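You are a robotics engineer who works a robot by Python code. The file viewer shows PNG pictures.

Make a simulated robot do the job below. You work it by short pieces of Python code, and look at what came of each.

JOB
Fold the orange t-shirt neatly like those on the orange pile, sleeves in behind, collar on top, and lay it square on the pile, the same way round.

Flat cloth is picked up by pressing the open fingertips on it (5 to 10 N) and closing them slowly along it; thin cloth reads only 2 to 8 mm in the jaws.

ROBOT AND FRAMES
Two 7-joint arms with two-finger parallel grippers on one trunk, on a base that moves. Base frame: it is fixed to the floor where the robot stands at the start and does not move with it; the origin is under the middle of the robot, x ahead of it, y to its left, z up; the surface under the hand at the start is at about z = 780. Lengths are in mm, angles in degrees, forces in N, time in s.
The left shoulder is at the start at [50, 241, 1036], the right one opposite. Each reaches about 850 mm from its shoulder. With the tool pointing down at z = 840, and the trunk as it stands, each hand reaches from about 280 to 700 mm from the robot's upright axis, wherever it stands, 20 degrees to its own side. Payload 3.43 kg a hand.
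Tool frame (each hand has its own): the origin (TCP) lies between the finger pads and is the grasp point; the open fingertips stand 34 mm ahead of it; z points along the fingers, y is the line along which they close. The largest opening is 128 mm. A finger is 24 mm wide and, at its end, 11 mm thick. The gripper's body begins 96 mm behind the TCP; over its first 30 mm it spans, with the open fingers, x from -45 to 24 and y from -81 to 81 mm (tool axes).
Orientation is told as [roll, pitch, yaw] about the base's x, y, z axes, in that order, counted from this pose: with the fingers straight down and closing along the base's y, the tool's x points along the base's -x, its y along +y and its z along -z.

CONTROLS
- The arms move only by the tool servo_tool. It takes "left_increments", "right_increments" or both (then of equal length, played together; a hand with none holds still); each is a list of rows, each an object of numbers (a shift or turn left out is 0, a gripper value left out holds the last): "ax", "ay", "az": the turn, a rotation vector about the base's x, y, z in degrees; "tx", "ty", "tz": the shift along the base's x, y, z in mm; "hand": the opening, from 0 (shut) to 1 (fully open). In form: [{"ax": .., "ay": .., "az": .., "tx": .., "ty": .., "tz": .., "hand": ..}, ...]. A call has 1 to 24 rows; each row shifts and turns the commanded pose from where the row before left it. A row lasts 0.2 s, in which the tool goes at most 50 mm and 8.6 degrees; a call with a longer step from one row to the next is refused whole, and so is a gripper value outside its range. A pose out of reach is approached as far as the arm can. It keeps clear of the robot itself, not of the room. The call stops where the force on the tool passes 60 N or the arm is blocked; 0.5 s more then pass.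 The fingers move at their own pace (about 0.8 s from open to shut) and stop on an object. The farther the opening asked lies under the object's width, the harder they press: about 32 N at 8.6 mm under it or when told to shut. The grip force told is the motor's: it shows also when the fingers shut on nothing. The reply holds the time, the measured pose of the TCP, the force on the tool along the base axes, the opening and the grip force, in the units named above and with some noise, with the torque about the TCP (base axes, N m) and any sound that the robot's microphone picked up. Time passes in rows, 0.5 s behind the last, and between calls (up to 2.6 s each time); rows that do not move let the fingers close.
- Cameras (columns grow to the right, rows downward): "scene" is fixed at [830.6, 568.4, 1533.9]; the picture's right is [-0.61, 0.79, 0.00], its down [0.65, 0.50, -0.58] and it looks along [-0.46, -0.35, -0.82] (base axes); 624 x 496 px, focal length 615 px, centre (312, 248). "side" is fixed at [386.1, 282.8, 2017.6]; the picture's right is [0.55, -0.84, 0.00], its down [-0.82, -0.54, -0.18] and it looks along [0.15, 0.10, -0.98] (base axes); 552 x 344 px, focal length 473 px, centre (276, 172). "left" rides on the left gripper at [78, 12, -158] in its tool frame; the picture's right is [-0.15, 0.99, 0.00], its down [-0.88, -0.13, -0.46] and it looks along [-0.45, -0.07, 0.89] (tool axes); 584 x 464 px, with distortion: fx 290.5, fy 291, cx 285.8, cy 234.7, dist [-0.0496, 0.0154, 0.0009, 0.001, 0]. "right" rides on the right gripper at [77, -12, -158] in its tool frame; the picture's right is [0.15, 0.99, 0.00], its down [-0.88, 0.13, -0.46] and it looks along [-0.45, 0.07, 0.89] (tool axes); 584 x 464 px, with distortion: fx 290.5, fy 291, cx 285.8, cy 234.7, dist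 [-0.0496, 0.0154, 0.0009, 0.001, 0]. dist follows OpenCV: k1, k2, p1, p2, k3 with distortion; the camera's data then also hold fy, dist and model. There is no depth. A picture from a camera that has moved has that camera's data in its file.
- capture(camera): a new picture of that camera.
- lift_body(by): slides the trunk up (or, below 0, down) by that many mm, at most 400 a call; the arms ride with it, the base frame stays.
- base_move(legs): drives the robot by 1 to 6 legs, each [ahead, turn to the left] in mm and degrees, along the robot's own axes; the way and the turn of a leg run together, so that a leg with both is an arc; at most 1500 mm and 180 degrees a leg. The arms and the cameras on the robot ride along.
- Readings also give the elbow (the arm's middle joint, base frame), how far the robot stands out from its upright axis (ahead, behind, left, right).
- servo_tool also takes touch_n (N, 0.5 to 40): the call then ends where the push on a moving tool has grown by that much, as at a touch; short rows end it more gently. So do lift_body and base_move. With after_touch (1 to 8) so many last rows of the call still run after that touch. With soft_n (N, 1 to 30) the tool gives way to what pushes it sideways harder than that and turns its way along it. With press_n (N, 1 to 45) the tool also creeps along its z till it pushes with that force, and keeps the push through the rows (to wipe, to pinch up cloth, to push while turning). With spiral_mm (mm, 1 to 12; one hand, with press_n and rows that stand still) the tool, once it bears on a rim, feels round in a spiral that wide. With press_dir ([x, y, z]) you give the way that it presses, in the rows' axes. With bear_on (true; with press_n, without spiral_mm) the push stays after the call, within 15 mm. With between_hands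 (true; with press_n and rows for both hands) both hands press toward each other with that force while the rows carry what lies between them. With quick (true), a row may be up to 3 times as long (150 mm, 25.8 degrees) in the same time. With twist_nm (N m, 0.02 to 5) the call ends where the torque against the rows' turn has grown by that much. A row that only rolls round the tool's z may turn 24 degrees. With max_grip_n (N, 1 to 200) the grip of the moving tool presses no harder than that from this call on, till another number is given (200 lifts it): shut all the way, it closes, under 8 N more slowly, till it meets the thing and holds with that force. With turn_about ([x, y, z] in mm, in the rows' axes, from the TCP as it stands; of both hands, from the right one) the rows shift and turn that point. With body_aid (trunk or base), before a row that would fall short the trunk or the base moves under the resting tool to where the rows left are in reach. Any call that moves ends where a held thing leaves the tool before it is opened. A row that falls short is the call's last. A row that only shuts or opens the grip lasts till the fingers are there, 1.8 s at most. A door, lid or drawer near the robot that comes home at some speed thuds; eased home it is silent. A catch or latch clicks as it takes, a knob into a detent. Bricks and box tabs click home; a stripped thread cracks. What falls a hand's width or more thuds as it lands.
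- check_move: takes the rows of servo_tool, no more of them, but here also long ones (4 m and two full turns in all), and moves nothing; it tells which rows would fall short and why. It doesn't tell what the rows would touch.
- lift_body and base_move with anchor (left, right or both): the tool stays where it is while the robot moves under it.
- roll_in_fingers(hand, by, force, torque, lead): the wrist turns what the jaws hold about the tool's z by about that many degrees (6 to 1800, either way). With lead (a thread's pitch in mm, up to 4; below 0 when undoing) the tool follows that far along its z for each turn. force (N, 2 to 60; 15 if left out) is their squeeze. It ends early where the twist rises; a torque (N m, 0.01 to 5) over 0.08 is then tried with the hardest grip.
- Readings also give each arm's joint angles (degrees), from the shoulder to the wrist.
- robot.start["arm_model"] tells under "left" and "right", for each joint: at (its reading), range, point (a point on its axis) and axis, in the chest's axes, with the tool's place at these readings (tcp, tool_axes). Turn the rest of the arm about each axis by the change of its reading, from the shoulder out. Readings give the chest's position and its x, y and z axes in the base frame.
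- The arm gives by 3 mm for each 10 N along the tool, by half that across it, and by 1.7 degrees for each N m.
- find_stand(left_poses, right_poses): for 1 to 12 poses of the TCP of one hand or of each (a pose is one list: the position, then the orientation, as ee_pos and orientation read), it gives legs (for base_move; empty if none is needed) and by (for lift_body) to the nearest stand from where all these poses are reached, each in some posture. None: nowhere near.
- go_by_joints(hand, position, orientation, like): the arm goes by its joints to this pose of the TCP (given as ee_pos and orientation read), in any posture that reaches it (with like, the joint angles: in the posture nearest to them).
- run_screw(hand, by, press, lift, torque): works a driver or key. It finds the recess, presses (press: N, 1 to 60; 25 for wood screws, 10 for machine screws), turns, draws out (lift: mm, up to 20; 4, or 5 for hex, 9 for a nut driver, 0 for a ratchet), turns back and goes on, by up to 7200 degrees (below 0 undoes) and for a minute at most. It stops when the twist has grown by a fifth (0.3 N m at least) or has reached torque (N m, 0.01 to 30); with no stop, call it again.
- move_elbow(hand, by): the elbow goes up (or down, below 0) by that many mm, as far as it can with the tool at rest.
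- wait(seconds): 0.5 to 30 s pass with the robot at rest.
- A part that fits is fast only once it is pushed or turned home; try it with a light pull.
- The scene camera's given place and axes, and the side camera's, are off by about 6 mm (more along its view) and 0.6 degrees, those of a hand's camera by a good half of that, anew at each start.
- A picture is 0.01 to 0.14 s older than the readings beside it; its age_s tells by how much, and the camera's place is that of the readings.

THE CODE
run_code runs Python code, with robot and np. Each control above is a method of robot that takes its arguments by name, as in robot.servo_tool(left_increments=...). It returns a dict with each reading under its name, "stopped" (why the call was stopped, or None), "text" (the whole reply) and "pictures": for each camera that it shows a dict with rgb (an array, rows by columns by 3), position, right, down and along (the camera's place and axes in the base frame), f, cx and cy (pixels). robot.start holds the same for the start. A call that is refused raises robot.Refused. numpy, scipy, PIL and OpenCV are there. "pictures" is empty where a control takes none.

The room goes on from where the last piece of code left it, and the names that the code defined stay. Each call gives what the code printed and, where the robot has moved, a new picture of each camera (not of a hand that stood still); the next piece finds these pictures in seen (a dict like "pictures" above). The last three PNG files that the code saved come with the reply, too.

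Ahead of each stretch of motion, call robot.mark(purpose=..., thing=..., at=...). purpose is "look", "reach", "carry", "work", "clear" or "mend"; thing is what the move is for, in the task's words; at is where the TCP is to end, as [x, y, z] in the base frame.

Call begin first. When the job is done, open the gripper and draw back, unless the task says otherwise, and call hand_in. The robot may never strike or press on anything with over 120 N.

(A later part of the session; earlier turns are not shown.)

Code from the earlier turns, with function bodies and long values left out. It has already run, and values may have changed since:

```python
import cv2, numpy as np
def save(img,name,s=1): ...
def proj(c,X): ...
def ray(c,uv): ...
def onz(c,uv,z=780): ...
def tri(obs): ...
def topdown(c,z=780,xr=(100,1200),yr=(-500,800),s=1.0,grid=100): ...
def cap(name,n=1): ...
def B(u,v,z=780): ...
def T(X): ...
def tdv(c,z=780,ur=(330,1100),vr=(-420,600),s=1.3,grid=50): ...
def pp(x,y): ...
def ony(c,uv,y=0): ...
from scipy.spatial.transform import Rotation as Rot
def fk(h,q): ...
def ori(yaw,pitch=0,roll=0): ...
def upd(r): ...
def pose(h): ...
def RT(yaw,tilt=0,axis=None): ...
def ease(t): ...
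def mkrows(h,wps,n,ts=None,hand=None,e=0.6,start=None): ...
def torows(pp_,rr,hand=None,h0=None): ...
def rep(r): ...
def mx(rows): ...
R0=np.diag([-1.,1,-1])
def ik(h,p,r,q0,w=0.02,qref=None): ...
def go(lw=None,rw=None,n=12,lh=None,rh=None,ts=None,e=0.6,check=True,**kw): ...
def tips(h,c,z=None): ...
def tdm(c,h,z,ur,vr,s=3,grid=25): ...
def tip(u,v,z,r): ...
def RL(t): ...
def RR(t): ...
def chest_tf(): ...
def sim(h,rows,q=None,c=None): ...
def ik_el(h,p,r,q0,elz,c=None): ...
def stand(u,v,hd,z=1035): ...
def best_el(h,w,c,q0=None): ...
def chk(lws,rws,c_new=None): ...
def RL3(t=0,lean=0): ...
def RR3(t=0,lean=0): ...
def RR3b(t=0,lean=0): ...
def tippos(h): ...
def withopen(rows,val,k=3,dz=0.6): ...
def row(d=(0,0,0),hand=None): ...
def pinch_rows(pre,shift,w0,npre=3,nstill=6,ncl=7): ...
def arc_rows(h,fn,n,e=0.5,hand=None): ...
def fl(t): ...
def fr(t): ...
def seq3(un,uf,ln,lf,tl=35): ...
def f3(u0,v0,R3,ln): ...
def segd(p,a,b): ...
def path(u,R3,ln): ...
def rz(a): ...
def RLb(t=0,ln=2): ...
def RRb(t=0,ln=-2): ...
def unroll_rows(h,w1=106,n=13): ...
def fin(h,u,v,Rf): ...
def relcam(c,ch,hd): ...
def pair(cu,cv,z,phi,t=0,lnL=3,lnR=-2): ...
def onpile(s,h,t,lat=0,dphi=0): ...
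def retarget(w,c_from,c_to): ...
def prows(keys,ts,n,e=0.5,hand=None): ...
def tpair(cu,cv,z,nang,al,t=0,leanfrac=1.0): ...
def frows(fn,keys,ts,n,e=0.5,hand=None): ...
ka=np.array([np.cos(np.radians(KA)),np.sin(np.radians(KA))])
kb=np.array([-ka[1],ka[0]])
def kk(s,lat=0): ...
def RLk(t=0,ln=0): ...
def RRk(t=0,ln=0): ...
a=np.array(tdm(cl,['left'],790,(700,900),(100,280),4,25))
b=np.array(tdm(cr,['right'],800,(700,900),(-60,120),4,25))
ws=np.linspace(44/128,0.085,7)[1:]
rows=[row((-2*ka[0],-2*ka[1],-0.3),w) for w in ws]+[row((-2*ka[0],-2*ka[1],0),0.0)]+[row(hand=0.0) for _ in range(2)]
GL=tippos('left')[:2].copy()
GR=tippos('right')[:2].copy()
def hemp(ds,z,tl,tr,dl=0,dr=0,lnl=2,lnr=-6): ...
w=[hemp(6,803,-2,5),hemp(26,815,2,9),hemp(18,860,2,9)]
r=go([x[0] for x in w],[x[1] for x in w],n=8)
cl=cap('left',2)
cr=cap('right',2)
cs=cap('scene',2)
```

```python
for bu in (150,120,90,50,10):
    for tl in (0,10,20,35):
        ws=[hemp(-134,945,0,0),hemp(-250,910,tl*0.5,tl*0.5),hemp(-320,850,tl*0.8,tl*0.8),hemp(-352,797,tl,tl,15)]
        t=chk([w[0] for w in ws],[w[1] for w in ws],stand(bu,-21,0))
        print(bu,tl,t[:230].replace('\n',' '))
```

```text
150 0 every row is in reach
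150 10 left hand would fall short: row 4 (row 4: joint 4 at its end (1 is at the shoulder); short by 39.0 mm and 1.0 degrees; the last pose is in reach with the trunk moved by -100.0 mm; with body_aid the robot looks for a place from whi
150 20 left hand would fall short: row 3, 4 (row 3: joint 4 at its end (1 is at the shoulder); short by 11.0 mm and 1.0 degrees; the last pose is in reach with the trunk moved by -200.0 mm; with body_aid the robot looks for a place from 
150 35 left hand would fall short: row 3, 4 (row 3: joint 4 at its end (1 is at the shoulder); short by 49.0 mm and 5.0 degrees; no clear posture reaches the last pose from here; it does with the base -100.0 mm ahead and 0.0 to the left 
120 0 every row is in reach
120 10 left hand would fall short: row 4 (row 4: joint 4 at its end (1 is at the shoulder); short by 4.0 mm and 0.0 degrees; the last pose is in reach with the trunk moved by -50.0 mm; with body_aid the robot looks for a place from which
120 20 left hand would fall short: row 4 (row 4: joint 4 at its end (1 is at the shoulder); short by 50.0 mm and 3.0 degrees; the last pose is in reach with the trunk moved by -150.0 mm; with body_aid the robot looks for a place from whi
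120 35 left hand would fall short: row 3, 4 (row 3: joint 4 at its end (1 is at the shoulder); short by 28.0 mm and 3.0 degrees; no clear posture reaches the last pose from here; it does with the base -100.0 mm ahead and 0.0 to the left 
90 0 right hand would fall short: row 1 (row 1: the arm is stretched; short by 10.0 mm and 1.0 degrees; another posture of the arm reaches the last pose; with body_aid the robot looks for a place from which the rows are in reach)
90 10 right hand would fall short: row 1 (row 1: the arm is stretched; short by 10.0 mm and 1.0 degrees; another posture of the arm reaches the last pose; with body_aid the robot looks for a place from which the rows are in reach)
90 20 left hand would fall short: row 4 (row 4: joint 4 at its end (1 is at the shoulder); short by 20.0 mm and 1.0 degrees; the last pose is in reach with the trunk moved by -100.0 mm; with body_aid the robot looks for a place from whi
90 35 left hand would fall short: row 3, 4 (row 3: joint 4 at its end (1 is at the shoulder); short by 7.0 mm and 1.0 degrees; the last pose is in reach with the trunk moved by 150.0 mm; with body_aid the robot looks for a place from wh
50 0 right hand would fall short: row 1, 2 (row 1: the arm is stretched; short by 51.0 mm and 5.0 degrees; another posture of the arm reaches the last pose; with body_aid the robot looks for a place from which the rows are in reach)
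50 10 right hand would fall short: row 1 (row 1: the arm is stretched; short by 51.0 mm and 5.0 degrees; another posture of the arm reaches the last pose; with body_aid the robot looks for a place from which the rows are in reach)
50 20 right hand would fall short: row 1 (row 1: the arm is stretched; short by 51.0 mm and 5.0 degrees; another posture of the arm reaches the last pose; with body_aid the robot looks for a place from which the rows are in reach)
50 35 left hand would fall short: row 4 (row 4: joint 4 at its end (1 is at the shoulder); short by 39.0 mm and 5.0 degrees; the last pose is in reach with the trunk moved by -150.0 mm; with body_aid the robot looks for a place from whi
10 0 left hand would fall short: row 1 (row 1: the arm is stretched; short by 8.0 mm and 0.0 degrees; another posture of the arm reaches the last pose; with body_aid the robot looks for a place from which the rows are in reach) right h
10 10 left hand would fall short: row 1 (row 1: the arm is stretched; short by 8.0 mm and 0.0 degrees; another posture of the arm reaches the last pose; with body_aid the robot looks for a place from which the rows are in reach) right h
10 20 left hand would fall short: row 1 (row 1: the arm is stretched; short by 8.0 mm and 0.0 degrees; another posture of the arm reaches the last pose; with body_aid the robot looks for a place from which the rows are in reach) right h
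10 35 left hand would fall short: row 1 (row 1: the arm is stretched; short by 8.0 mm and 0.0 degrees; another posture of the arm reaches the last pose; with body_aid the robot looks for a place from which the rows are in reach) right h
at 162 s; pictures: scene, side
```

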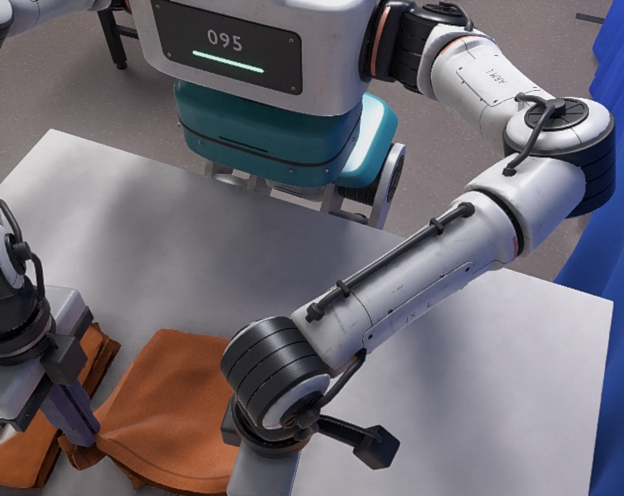

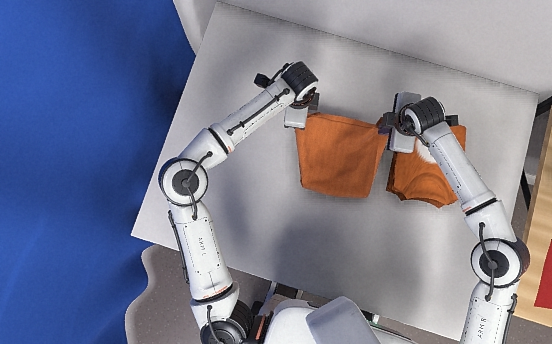

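```python
w=[hemp(-15,903,2,8,-3,-3),hemp(-75,937,3,6,-8,-8)]
r=go([x[0] for x in w],[x[1] for x in w],n=6)
r=robot.base_move(legs=[[-112,0]]); rep(r)
print(tippos('left'),tippos('right'))
cl=cap('left',2); cr=cap('right',2); cs=cap('scene',2); cd=cap('side',2)
save(np.hstack([cl['rgb'],cr['rgb']]),'hands.png',1.5)
save(cs['rgb'][180:,0:420],'sc.png',3)
```

```text
[array([25.9,  0.4]), array([25.2,  0.7])]
stopped: None | base [233.5, 44.1, 15.6] chest [231.8, 43.5, 1034.8]
left uvz [709.9 200.  970.8] ori [3.1, -1.8, -65.4] F [1.2, 0.9, -0.9] w 3.0 g 4.4 elbow [ 480.  413. 1182.] q [129.7, 42.5, -113.7, 94.5, 116.9, -89.6, -34.1]
right uvz [741.2 -21.1 970.3] ori [-6.2, -5.9, 114.9] F [0.9, 1.6, -0.1] w 3.0 g 10.2 elbow [ 526. -278. 1226.] q [130.0, 5.4, -120.0, 72.5, -44.4, 74.4, 133.8]
stopped: None | base [121.0, 14.4, 14.9] chest [121.7, 13.4, 1034.8]
left uvz [596.8 199.6 970.7] ori [2.9, -1.8, -65.6] F [0.4, 0.5, -1.0] w 3.0 g 4.3 elbow [ 368.  413. 1182.] q [129.5, 42.4, -113.7, 94.3, 117.0, -89.6, -34.2]
right uvz [626.8 -20.9 970.2] ori [-6.1, -5.9, 114.8] F [0.6, -0.7, 0.1] w 3.0 g 10.1 elbow [ 412. -277. 1226.] q [129.9, 5.3, -120.0, 72.3, -44.3, 74.5, 133.7]
[598.68368303 198.83138664 936.76029732] [629.87981324 -16.93931638 936.57159436]
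at 167 s; pictures: scene, right, left, side, hands.png, sc.png
```

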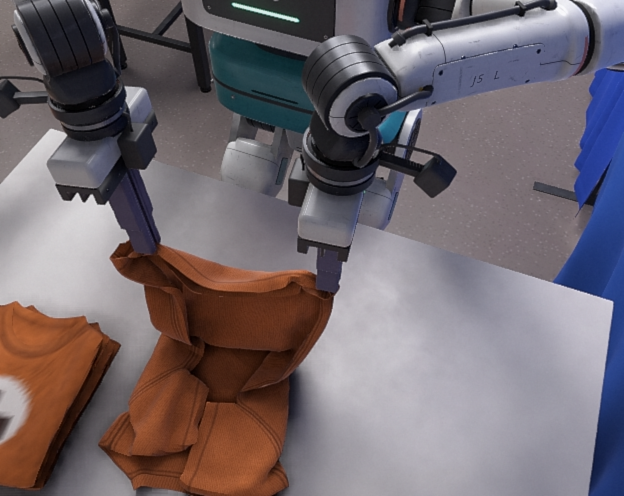

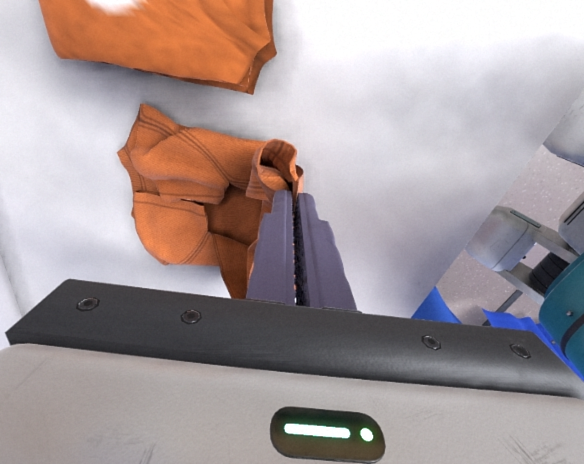

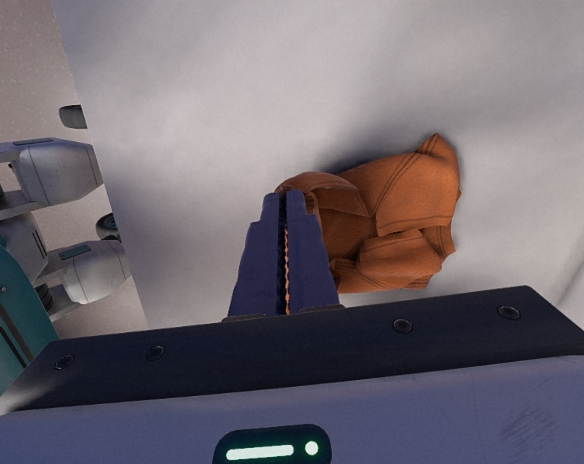

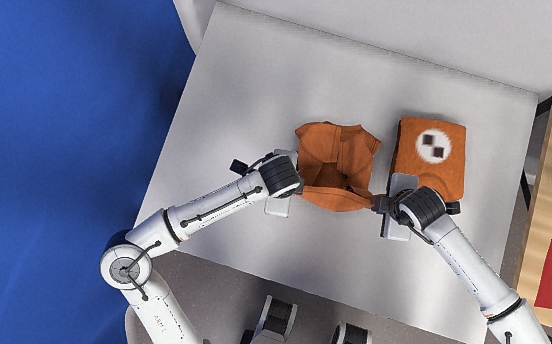

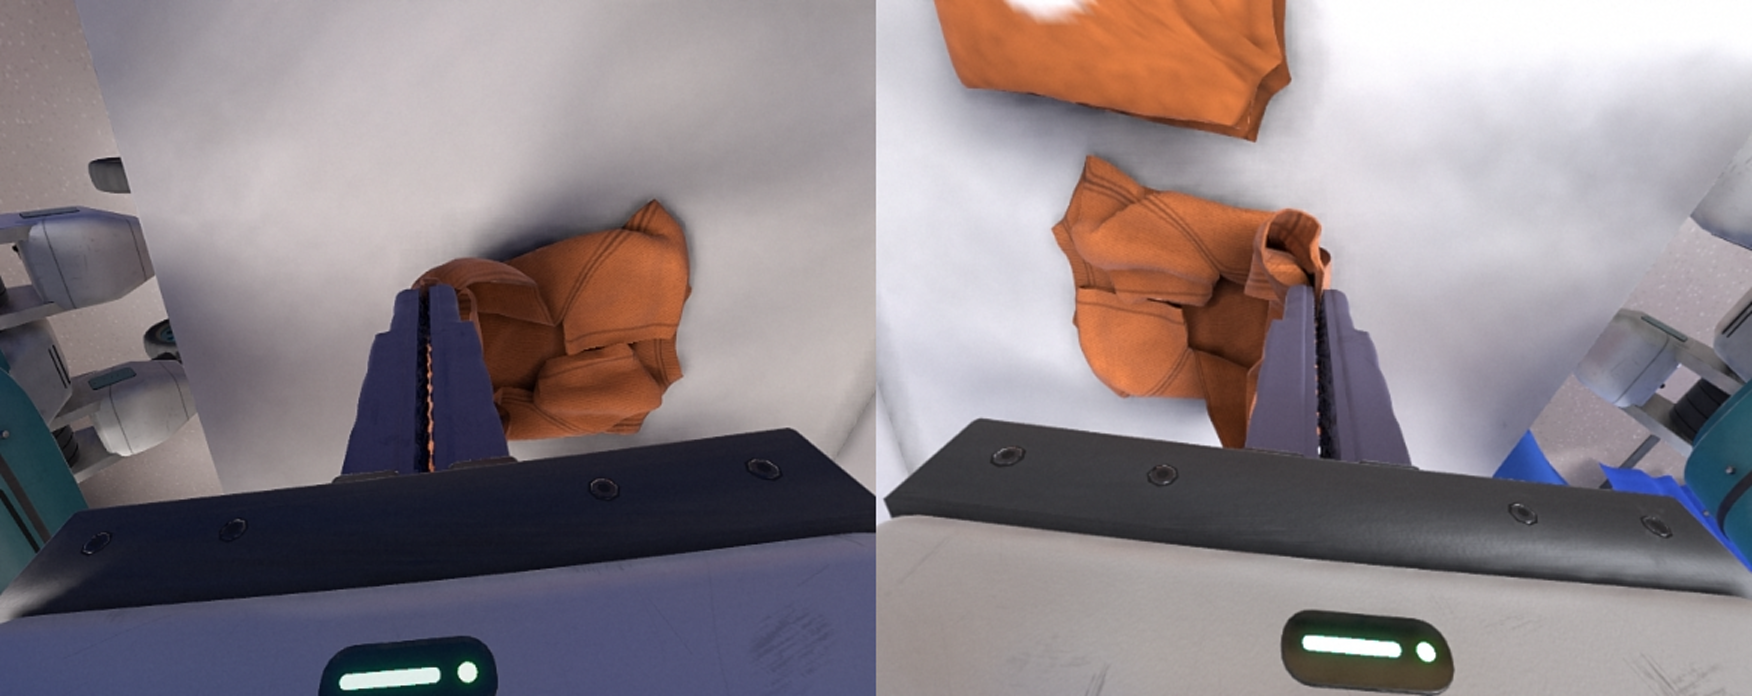

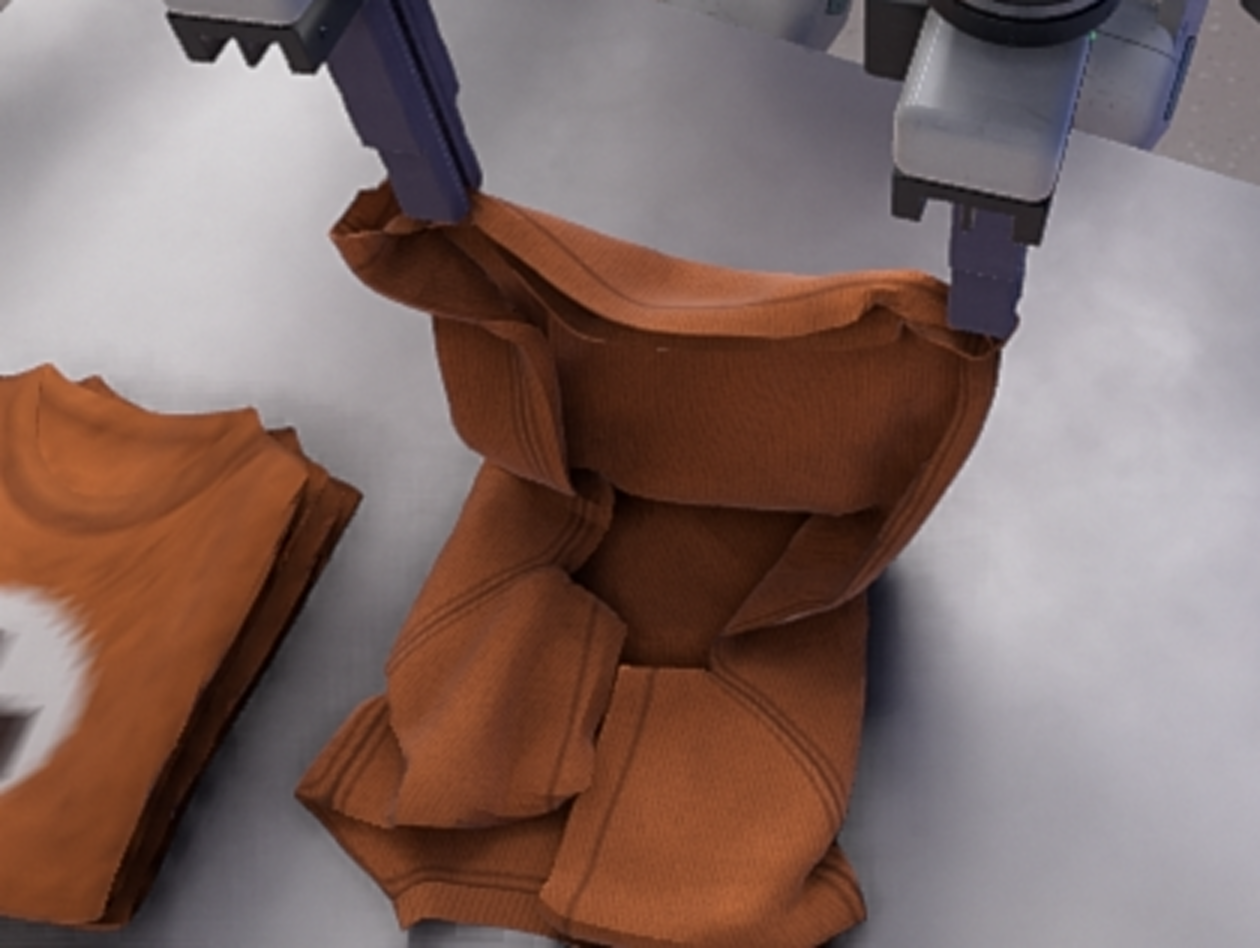

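```python
cd=cap('side',4); cs=cap('scene',4)
a=tdv(cs,z=792,ur=(600,950),vr=(-80,280),s=2.4,grid=25); b=tdv(cd,z=792,ur=(600,950),vr=(-80,280),s=2.4,grid=25)
save(np.hstack([a,b]),'td.png')
a=tdv(cl,z=792,ur=(600,950),vr=(-80,280),s=2.4,grid=25); b=tdv(cr,z=792,ur=(600,950),vr=(-80,280),s=2.4,grid=25)
save(np.hstack([a,b]),'td2.png')
```

```text
at 169 s; pictures: td.png, td2.png
```

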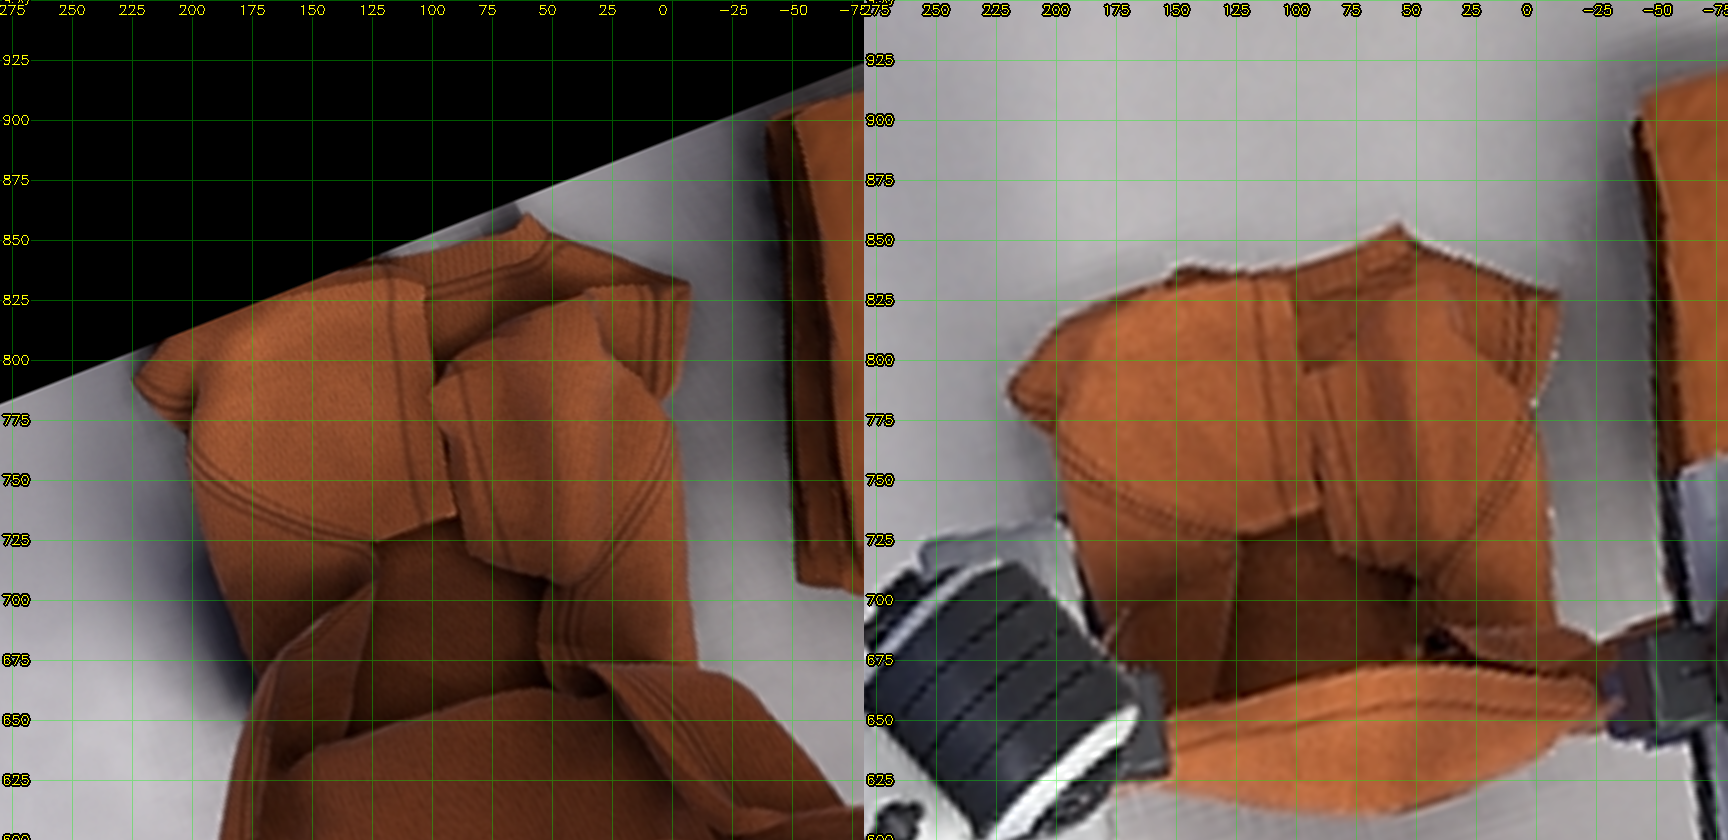

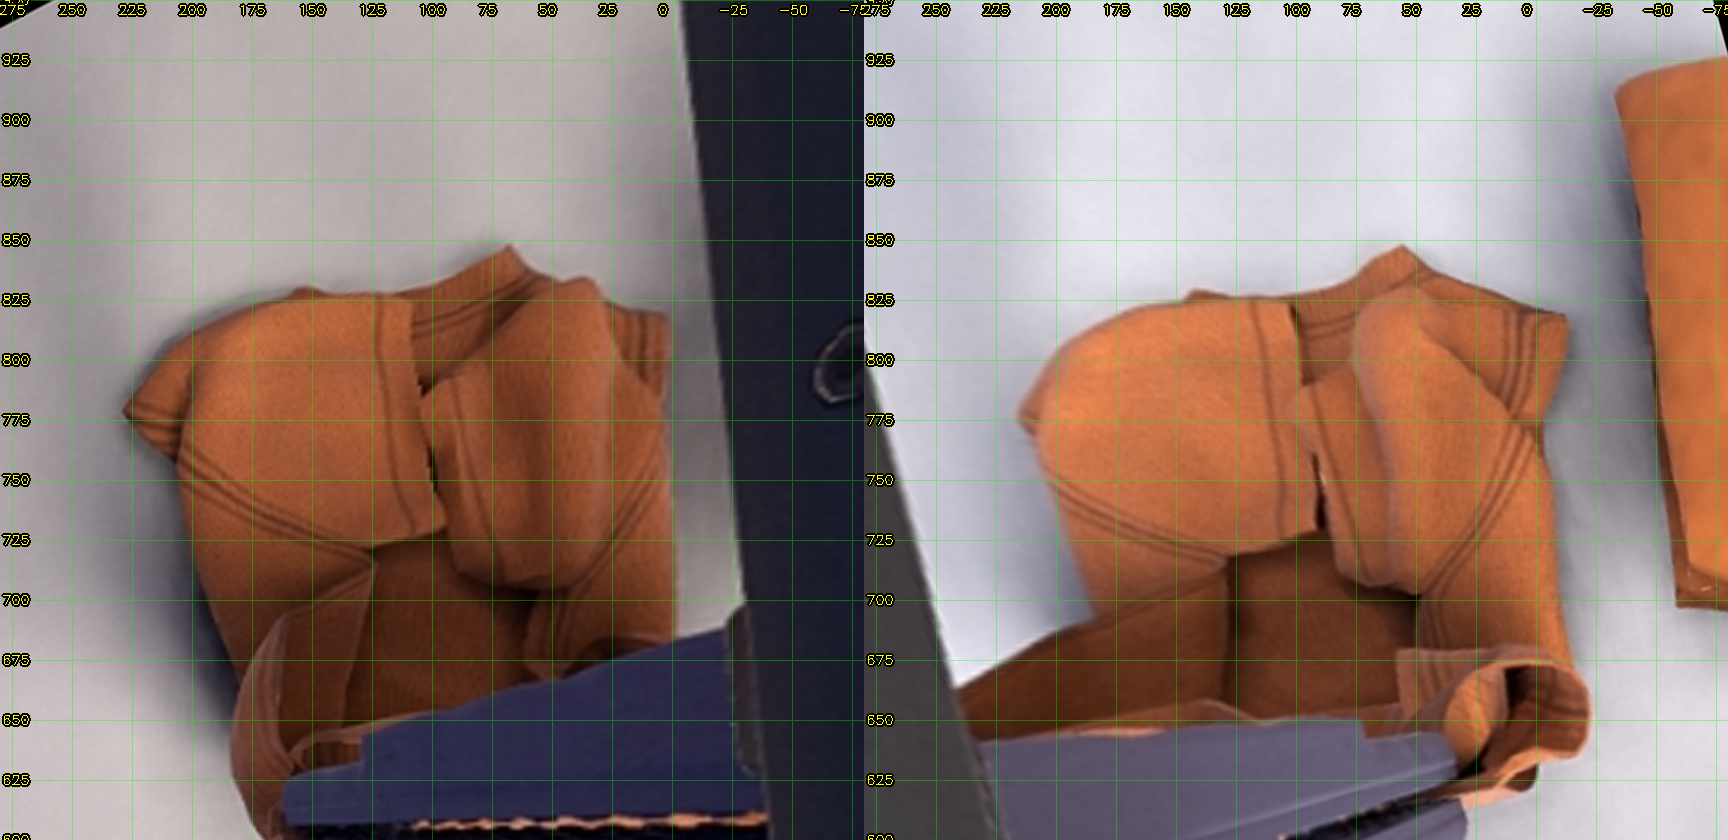

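```python
p0=robot.start['pictures']
a=tdv(p0['scene'],z=783,ur=(380,1080),vr=(-150,560),s=1.25,grid=50); b=tdv(p0['side'],z=783,ur=(380,1080),vr=(-150,560),s=1.25,grid=50)
save(np.hstack([a,b]),'td0.png')
import os; print(os.getcwd(), os.listdir('.'))
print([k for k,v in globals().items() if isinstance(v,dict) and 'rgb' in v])
```

```text
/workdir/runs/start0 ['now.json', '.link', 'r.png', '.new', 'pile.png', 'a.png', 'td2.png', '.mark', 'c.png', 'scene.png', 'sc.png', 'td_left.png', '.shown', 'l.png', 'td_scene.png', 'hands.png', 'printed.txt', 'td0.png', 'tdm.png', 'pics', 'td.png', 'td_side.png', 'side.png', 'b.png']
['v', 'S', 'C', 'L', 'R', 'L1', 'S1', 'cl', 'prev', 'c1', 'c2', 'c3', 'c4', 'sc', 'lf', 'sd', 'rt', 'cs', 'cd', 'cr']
at 169 s; pictures: td0.png
```

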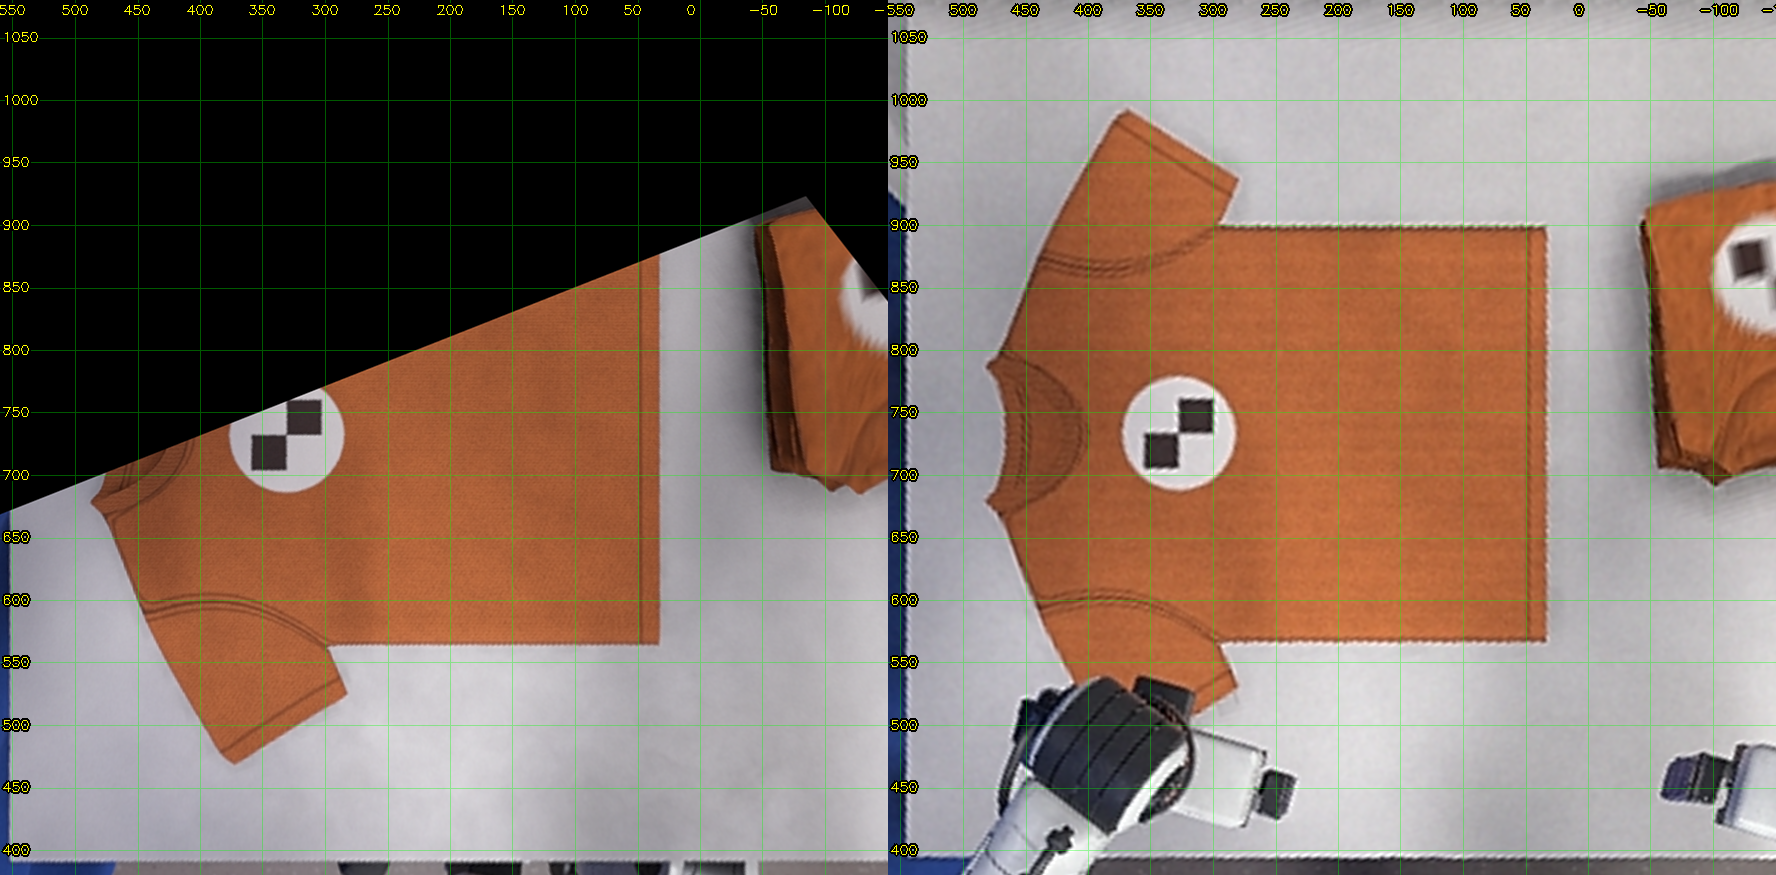

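```python
CA=11.0; C0=np.array([838,107.]); ca=np.array([np.cos(np.radians(CA)),np.sin(np.radians(CA))]); cb=np.array([-ca[1],ca[0]])
def cc(s,lat): return C0+ca*s+cb*lat
def toc(p): d=np.array(p[:2])-C0; return np.array([d@ca,d@cb])
def ori(h,yaw=0,t=0,ln=0):
    "yaw from closing-along-axis with camera outward; t>0 fingers point away; ln>0 fingers point to the right"
    r0=rz(CA-9)*(RLk(0,0) if h=='left' else RRk(0,0))
    a3=B(ca[0],ca[1],0); b3=B(cb[0],cb[1],0)
    return Rot.from_rotvec(-b3*np.radians(t))*Rot.from_rotvec(-a3*np.radians(ln))*rz(yaw)*r0
def wp(h,s,lat,z,yaw=0,t=0,ln=0):
    p=cc(s,lat); return tip(p[0],p[1],z,ori(h,yaw,t,ln))
print(toc(tippos('left')),toc(tippos('right')))
print(T(ori('left',0,10,0).as_matrix()@R0[:,2]),T(ori('left',0,0,10).as_matrix()@R0[:,2]))
lw=[wp('left',-300,125,915,-25,3,3),wp('left',-365,112,880,-60,3,5),wp('left',-398,100,856,-90,0,7),wp('left',-403,60,840,-130,0,11),wp('left',-405,22,803,-170,0,14)]
rw=[wp('right',-305,-88,903,0,8,-6),wp('right',-372,-93,848,0,10,-8),wp('right',-406,-96,795,0,12,-10)]
rl=mkrows('left',lw,30); rr_=mkrows('right',rw,14)
for q,e,el in sim('left',rl)[::3]+sim('left',rl)[-1:]: print(np.round(q),np.round(e,1),np.round(el))
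for q,e,el in sim('right',rr_)[::2]+sim('right',rr_)[-1:]: print(np.round(q),np.round(e,1),np.round(el))
print([j['range'] for j in robot.start['arm_model']['left']['joints']] if 'joints' in robot.start['arm_model']['left'] else robot.start['arm_model']['left'])
print(chk(lw,rw+[rw[-1]]*2))
```

```text
[-217.39714756  135.80789144] [-227.94516919  -81.9509983 ]
[ 0.17045777  0.03313363 -0.98480775] [ 0.03313363 -0.17045777 -0.98480775]
[ 130.   43. -113.   96.  117.  -89.  -35.] 0.0 [ 365.  416. 1182.]
[ 131.   46. -112.  104.  117.  -88.  -37.] 0.0 [ 355.  427. 1179.]
[ 131.   49. -111.  113.  117.  -87.  -41.] 0.0 [ 346.  438. 1174.]
[ 130.   51. -108.  122.  116.  -85.  -51.] 0.0 [ 341.  447. 1165.]
[ 128.   52. -107.  130.  114.  -82.  -64.] 0.0 [ 342.  452. 1156.]
[ 124.   53. -105.  135.  113.  -79.  -83.] 0.0 [ 346.  455. 1143.]
[ 120.   51. -103.  136.  110.  -76. -104.] 0.0 [ 361.  447. 1136.]
[ 116.   48. -101.  135.  107.  -73. -124.] 0.0 [ 377.  435. 1128.]
[ 113.   46. -101.  135.  103.  -71. -140.] 0.0 [ 392.  425. 1120.]
[ 110.   44. -101.  135.   99.  -69. -152.] 0.0 [ 402.  416. 1111.]
[ 108.   43. -102.  135.   97.  -68. -158.] 0.0 [ 407.  413. 1107.]
[ 131.    7. -120.   76.  -45.   73.  135.] 0.0 [ 408. -284. 1230.]
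[ 133.   10. -120.   85.  -46.   69.  138.] 0.0 [ 398. -302. 1239.]
[ 136.   13. -121.   96.  -48.   63.  142.] 0.0 [ 385. -321. 1248.]
[ 139.   17. -123.  108.  -51.   56.  148.] 0.0 [ 373. -338. 1255.]
[ 141.   18. -126.  119.  -56.   48.  154.] 0.0 [ 364. -346. 1260.]
[ 142.   18. -130.  126.  -62.   40.  161.] 0.0 [ 361. -344. 1264.]
[ 143.   15. -134.  131.  -69.   32.  168.] 0.0 [ 361. -332. 1267.]
[ 143.   14. -135.  132.  -72.   30.  171.] 0.0 [ 361. -326. 1269.]
{'at': [-4.76, 119.63, 23.11, 101.05, 122.83, -99.51, 21.33], 'range': [[-66.0, 170.0], [-23.0, 147.0], [-147.0, 147.0], [2.0, 144.0], [-164.0, 164.0], [-115.0, 115.0], [-172.0, 172.0]], 'point': [[50.0, 176.7, 0.0], [50.0, 241.1, 0.0], [53.8, 322.0, 45.8], [81.6, 506.7, 158.0], [174.3, 488.8, 184.5], [361.9, 415.9, 218.0], [361.8, 415.9, 163.0]], 'axis': [[0.0, -1.0, 0.0], [0.9966, 0.0, -0.083], [-0.041, -0.8692, -0.4928], [0.3248, 0.4548, -0.8293], [-0.9195, 0.357, -0.1643], [-0.3621, -0.9322, 0.0008], [0.0012, 0.0004, 1.0]], 'slides': [False, False, False, False, False, False, False], 'tcp': [361.6, 415.8, -18.0], 'tool_axes': [[-1.0, -0.0018, 0.0012], [-0.0018, 1.0, -0.0004], [-0.0012, -0.0004, -1.0]]}
every row is in reach
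at 169 s; pictures: scene, side
```

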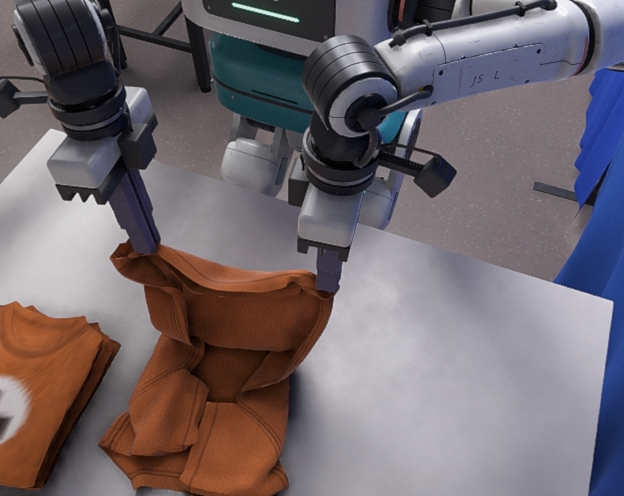

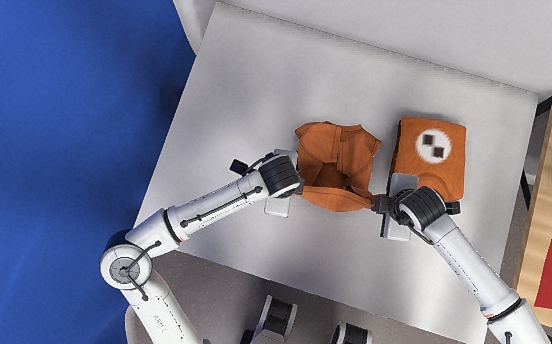

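```python
robot.mark(purpose='mend',thing='orange t-shirt: lay the hem out and fold the left flap back in',at=list(map(float,wp('left',-405,22,803,-170,0,14)[0])))
lw=[wp('left',-300,127,918,-25,3,3),wp('left',-372,114,874,-65,2,5)]
rw=[wp('right',-308,-89,900,-3,7,-6),wp('right',-385,-95,832,-6,8,-7)]
r=go(lw,rw,n=12)
cl=cap('left',2); cr=cap('right',2); cs=cap('scene',2); cd=cap('side',2)
save(np.hstack([cl['rgb'],cr['rgb']]),'hands.png',1.5)
save(cs['rgb'][120:,60:460],'sc.png',3)
```

```text
[array([18.8,  7.5]), array([20.2,  0.6])]
stopped: None | base [119.9, 11.4, 15.0] chest [121.4, 13.4, 1034.8]
left uvz [448.8 150.6 907.6] ori [5.4, -0.4, -128.2] F [1.8, -0.1, -1.3] w 2.7 g 4.2 elbow [ 343.  455. 1148.] q [125.9, 53.3, -105.1, 131.1, 113.5, -82.1, -68.8]
right uvz [474.1 -64.3 865.6] ori [-7.3, -7.5, 111.8] F [0.1, 0.8, 0.3] w 3.0 g 10.8 elbow [ 365. -335. 1263.] q [141.3, 16.0, -128.5, 122.0, -56.1, 44.6, 162.8]
at 172 s; pictures: scene, right, left, side, hands.png, sc.png
```

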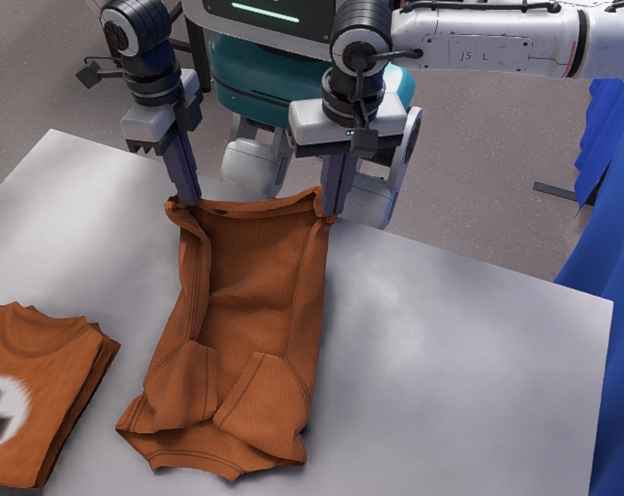

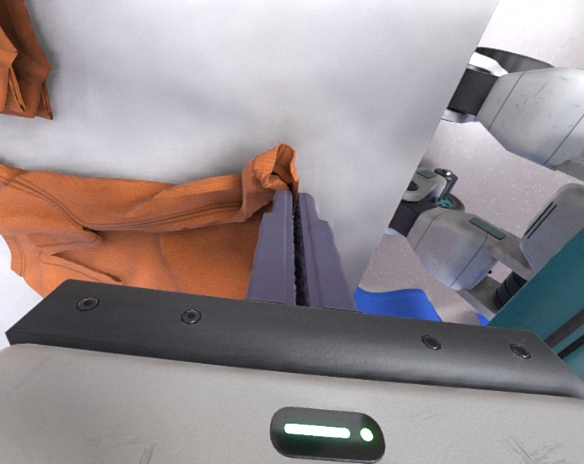

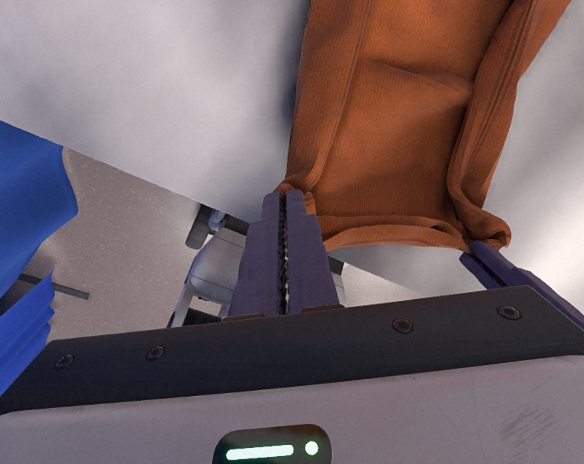

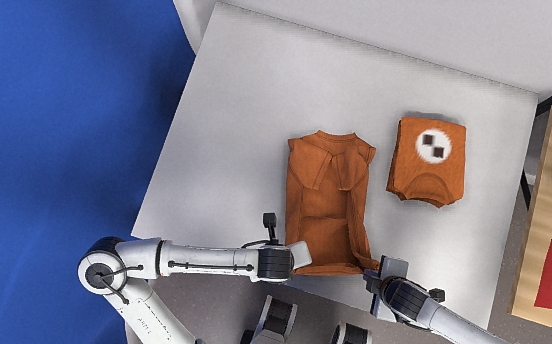

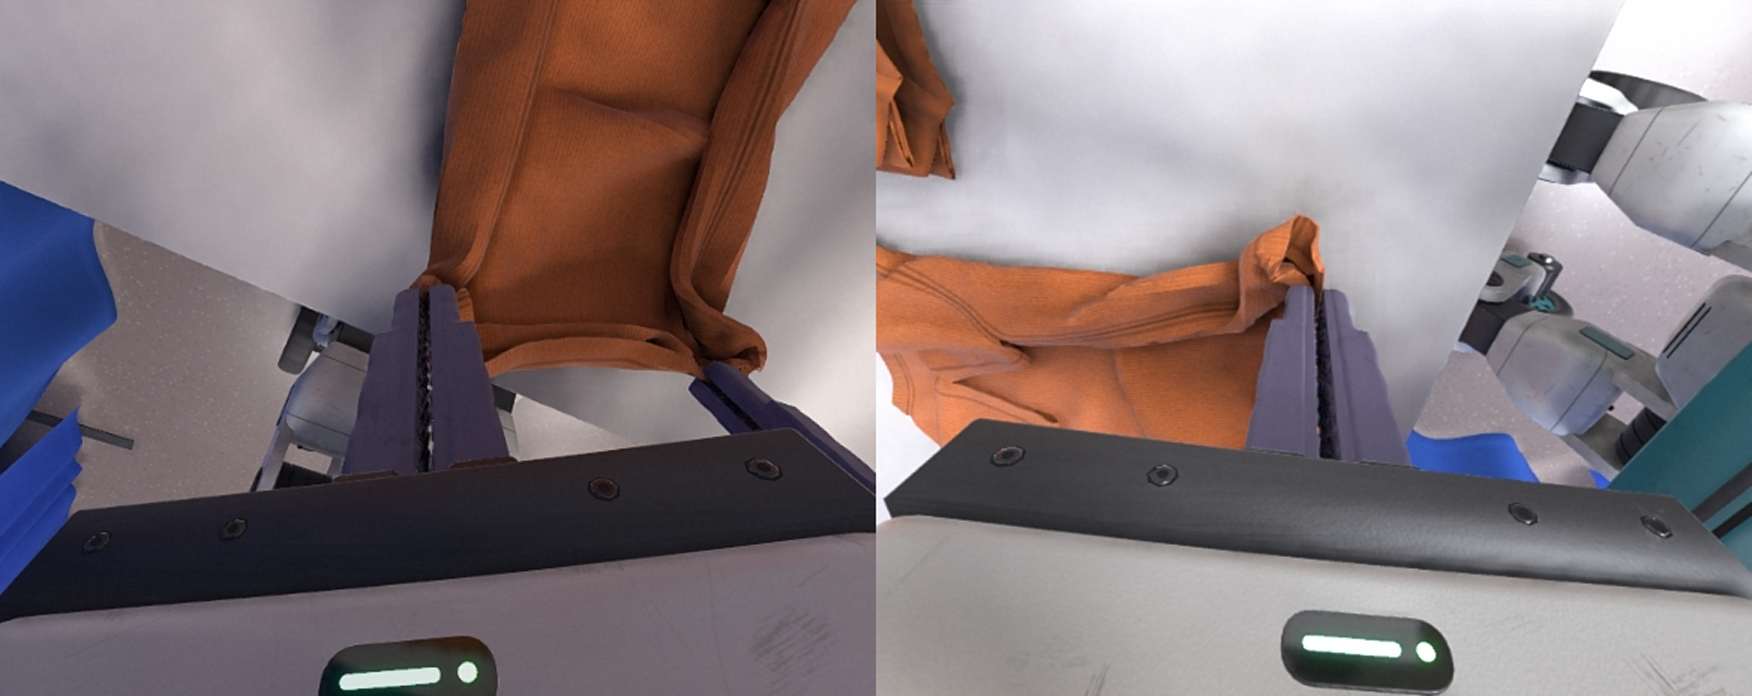

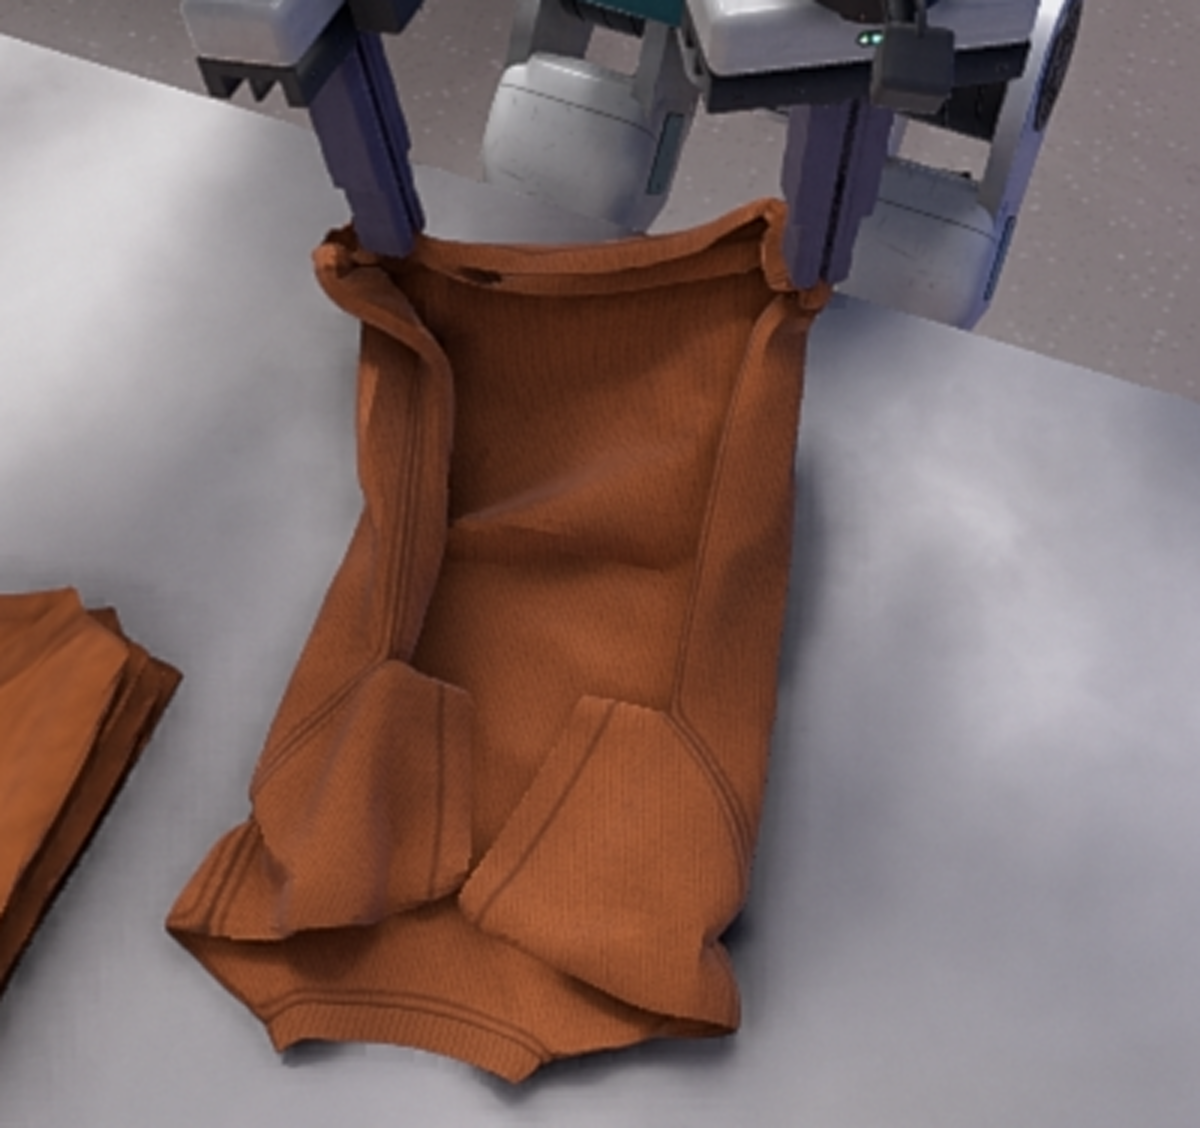

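```python
cd=cap('side',4); cs=cap('scene',4)
a=tdv(cs,z=788,ur=(370,880),vr=(-130,260),s=2.2,grid=25); b=tdv(cd,z=788,ur=(370,880),vr=(-130,260),s=2.2,grid=25)
save(np.hstack([a,b]),'td.png')
```

```text
at 172 s; pictures: td.png
```

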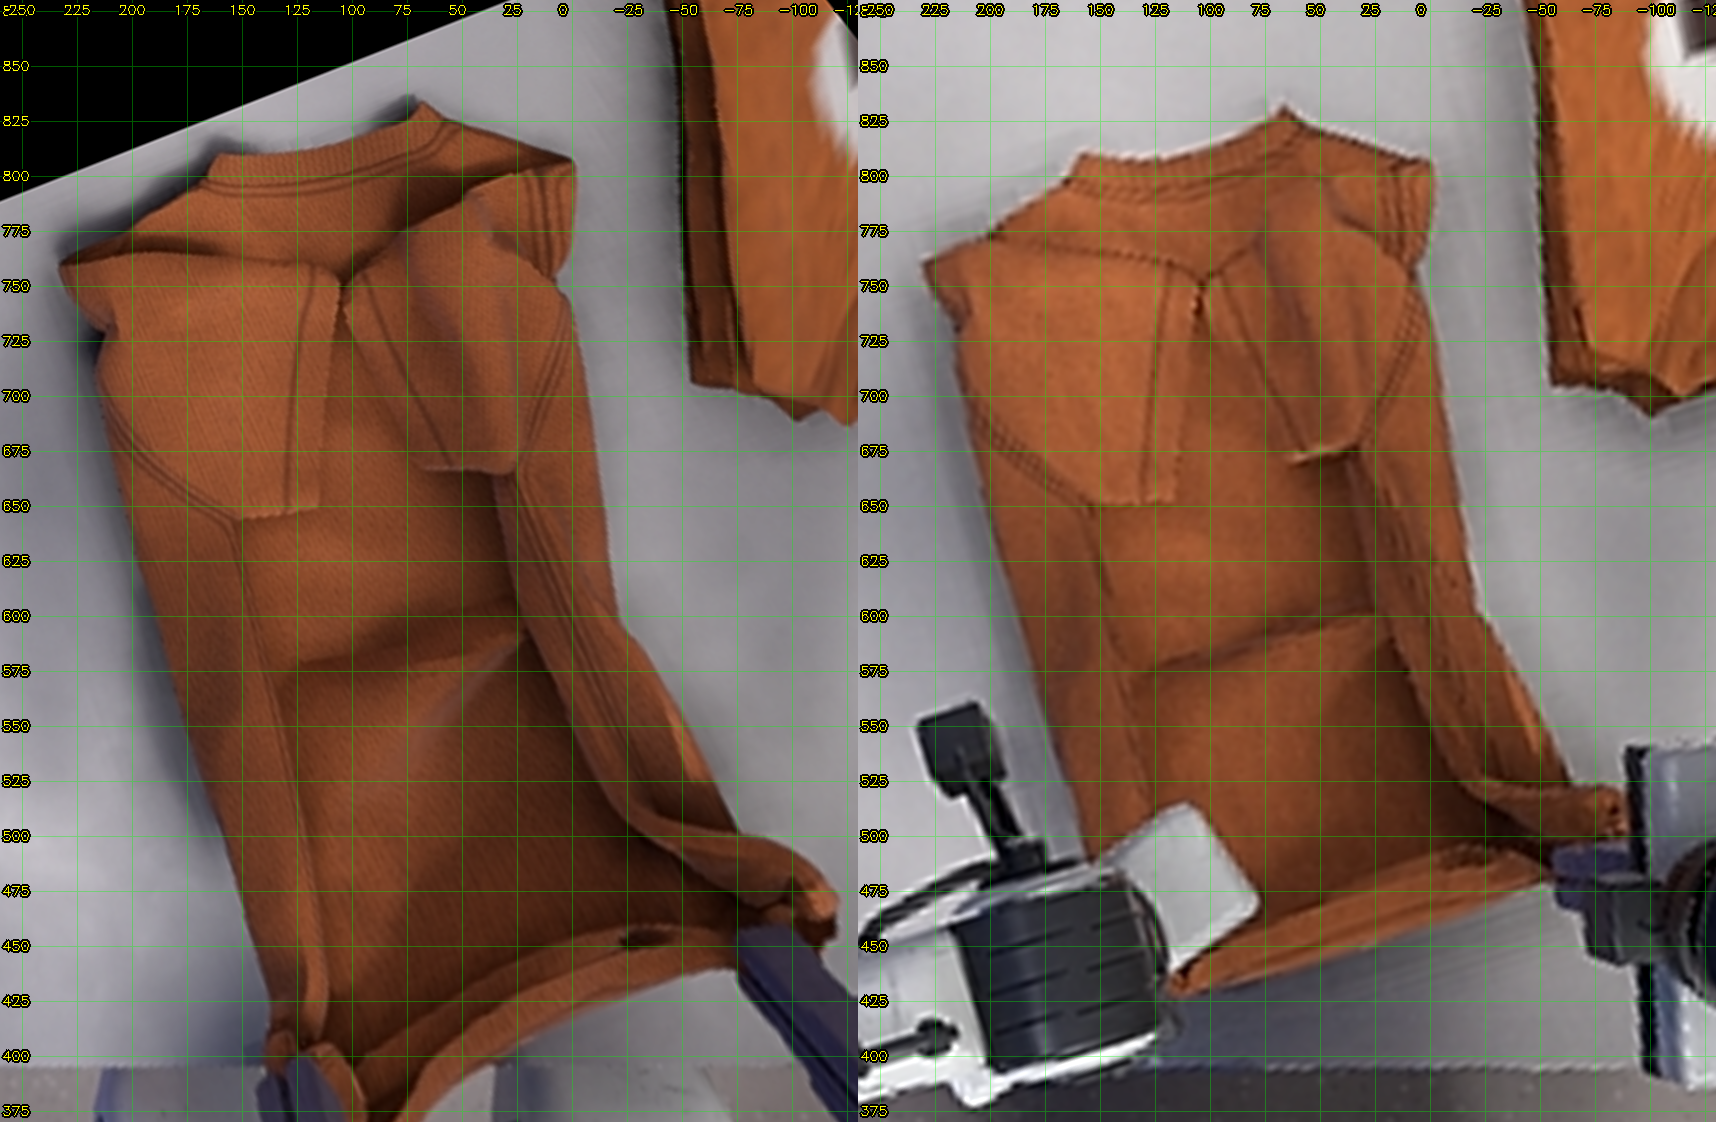

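```python
CA=12.5; C0=np.array([815,115.]); ca=np.array([np.cos(np.radians(CA)),np.sin(np.radians(CA))]); cb=np.array([-ca[1],ca[0]])
print(toc(tippos('left')),toc(tippos('right')))
lw=[wp('left',-388,103,858,-90,0,7),wp('left',-398,72,846,-122,0,10)]
rw=[wp('right',-388,-98,810,-9,7,-8),wp('right',-402,-99,791,-10,7,-9)]
r=go(lw,rw,n=8,ts=[0.5,1])
cl=cap('left',2); cr=cap('right',2); cs=cap('scene',2); cd=cap('side',2)
save(np.hstack([cl['rgb'],cr['rgb']]),'hands.png',1.5)
save(cs['rgb'][120:,60:460],'sc.png',3)
```

```text
[-348.73096222  110.98006779] [-366.7827189   -97.35111775]
[array([12.6, 10.3]), array([8.9, 0.8])]
Traceback (most recent call last):
  File "code76", line 6, in <module>
    r=go(lw,rw,n=8,ts=[0.5,1])
  File "code11", line 12, in go
    r=robot.servo_tool(**a,**kw); rep(r); return r
Refused: row 5 steps farther than a row can; nothing moved
at 172 s; pictures: scene, side
```

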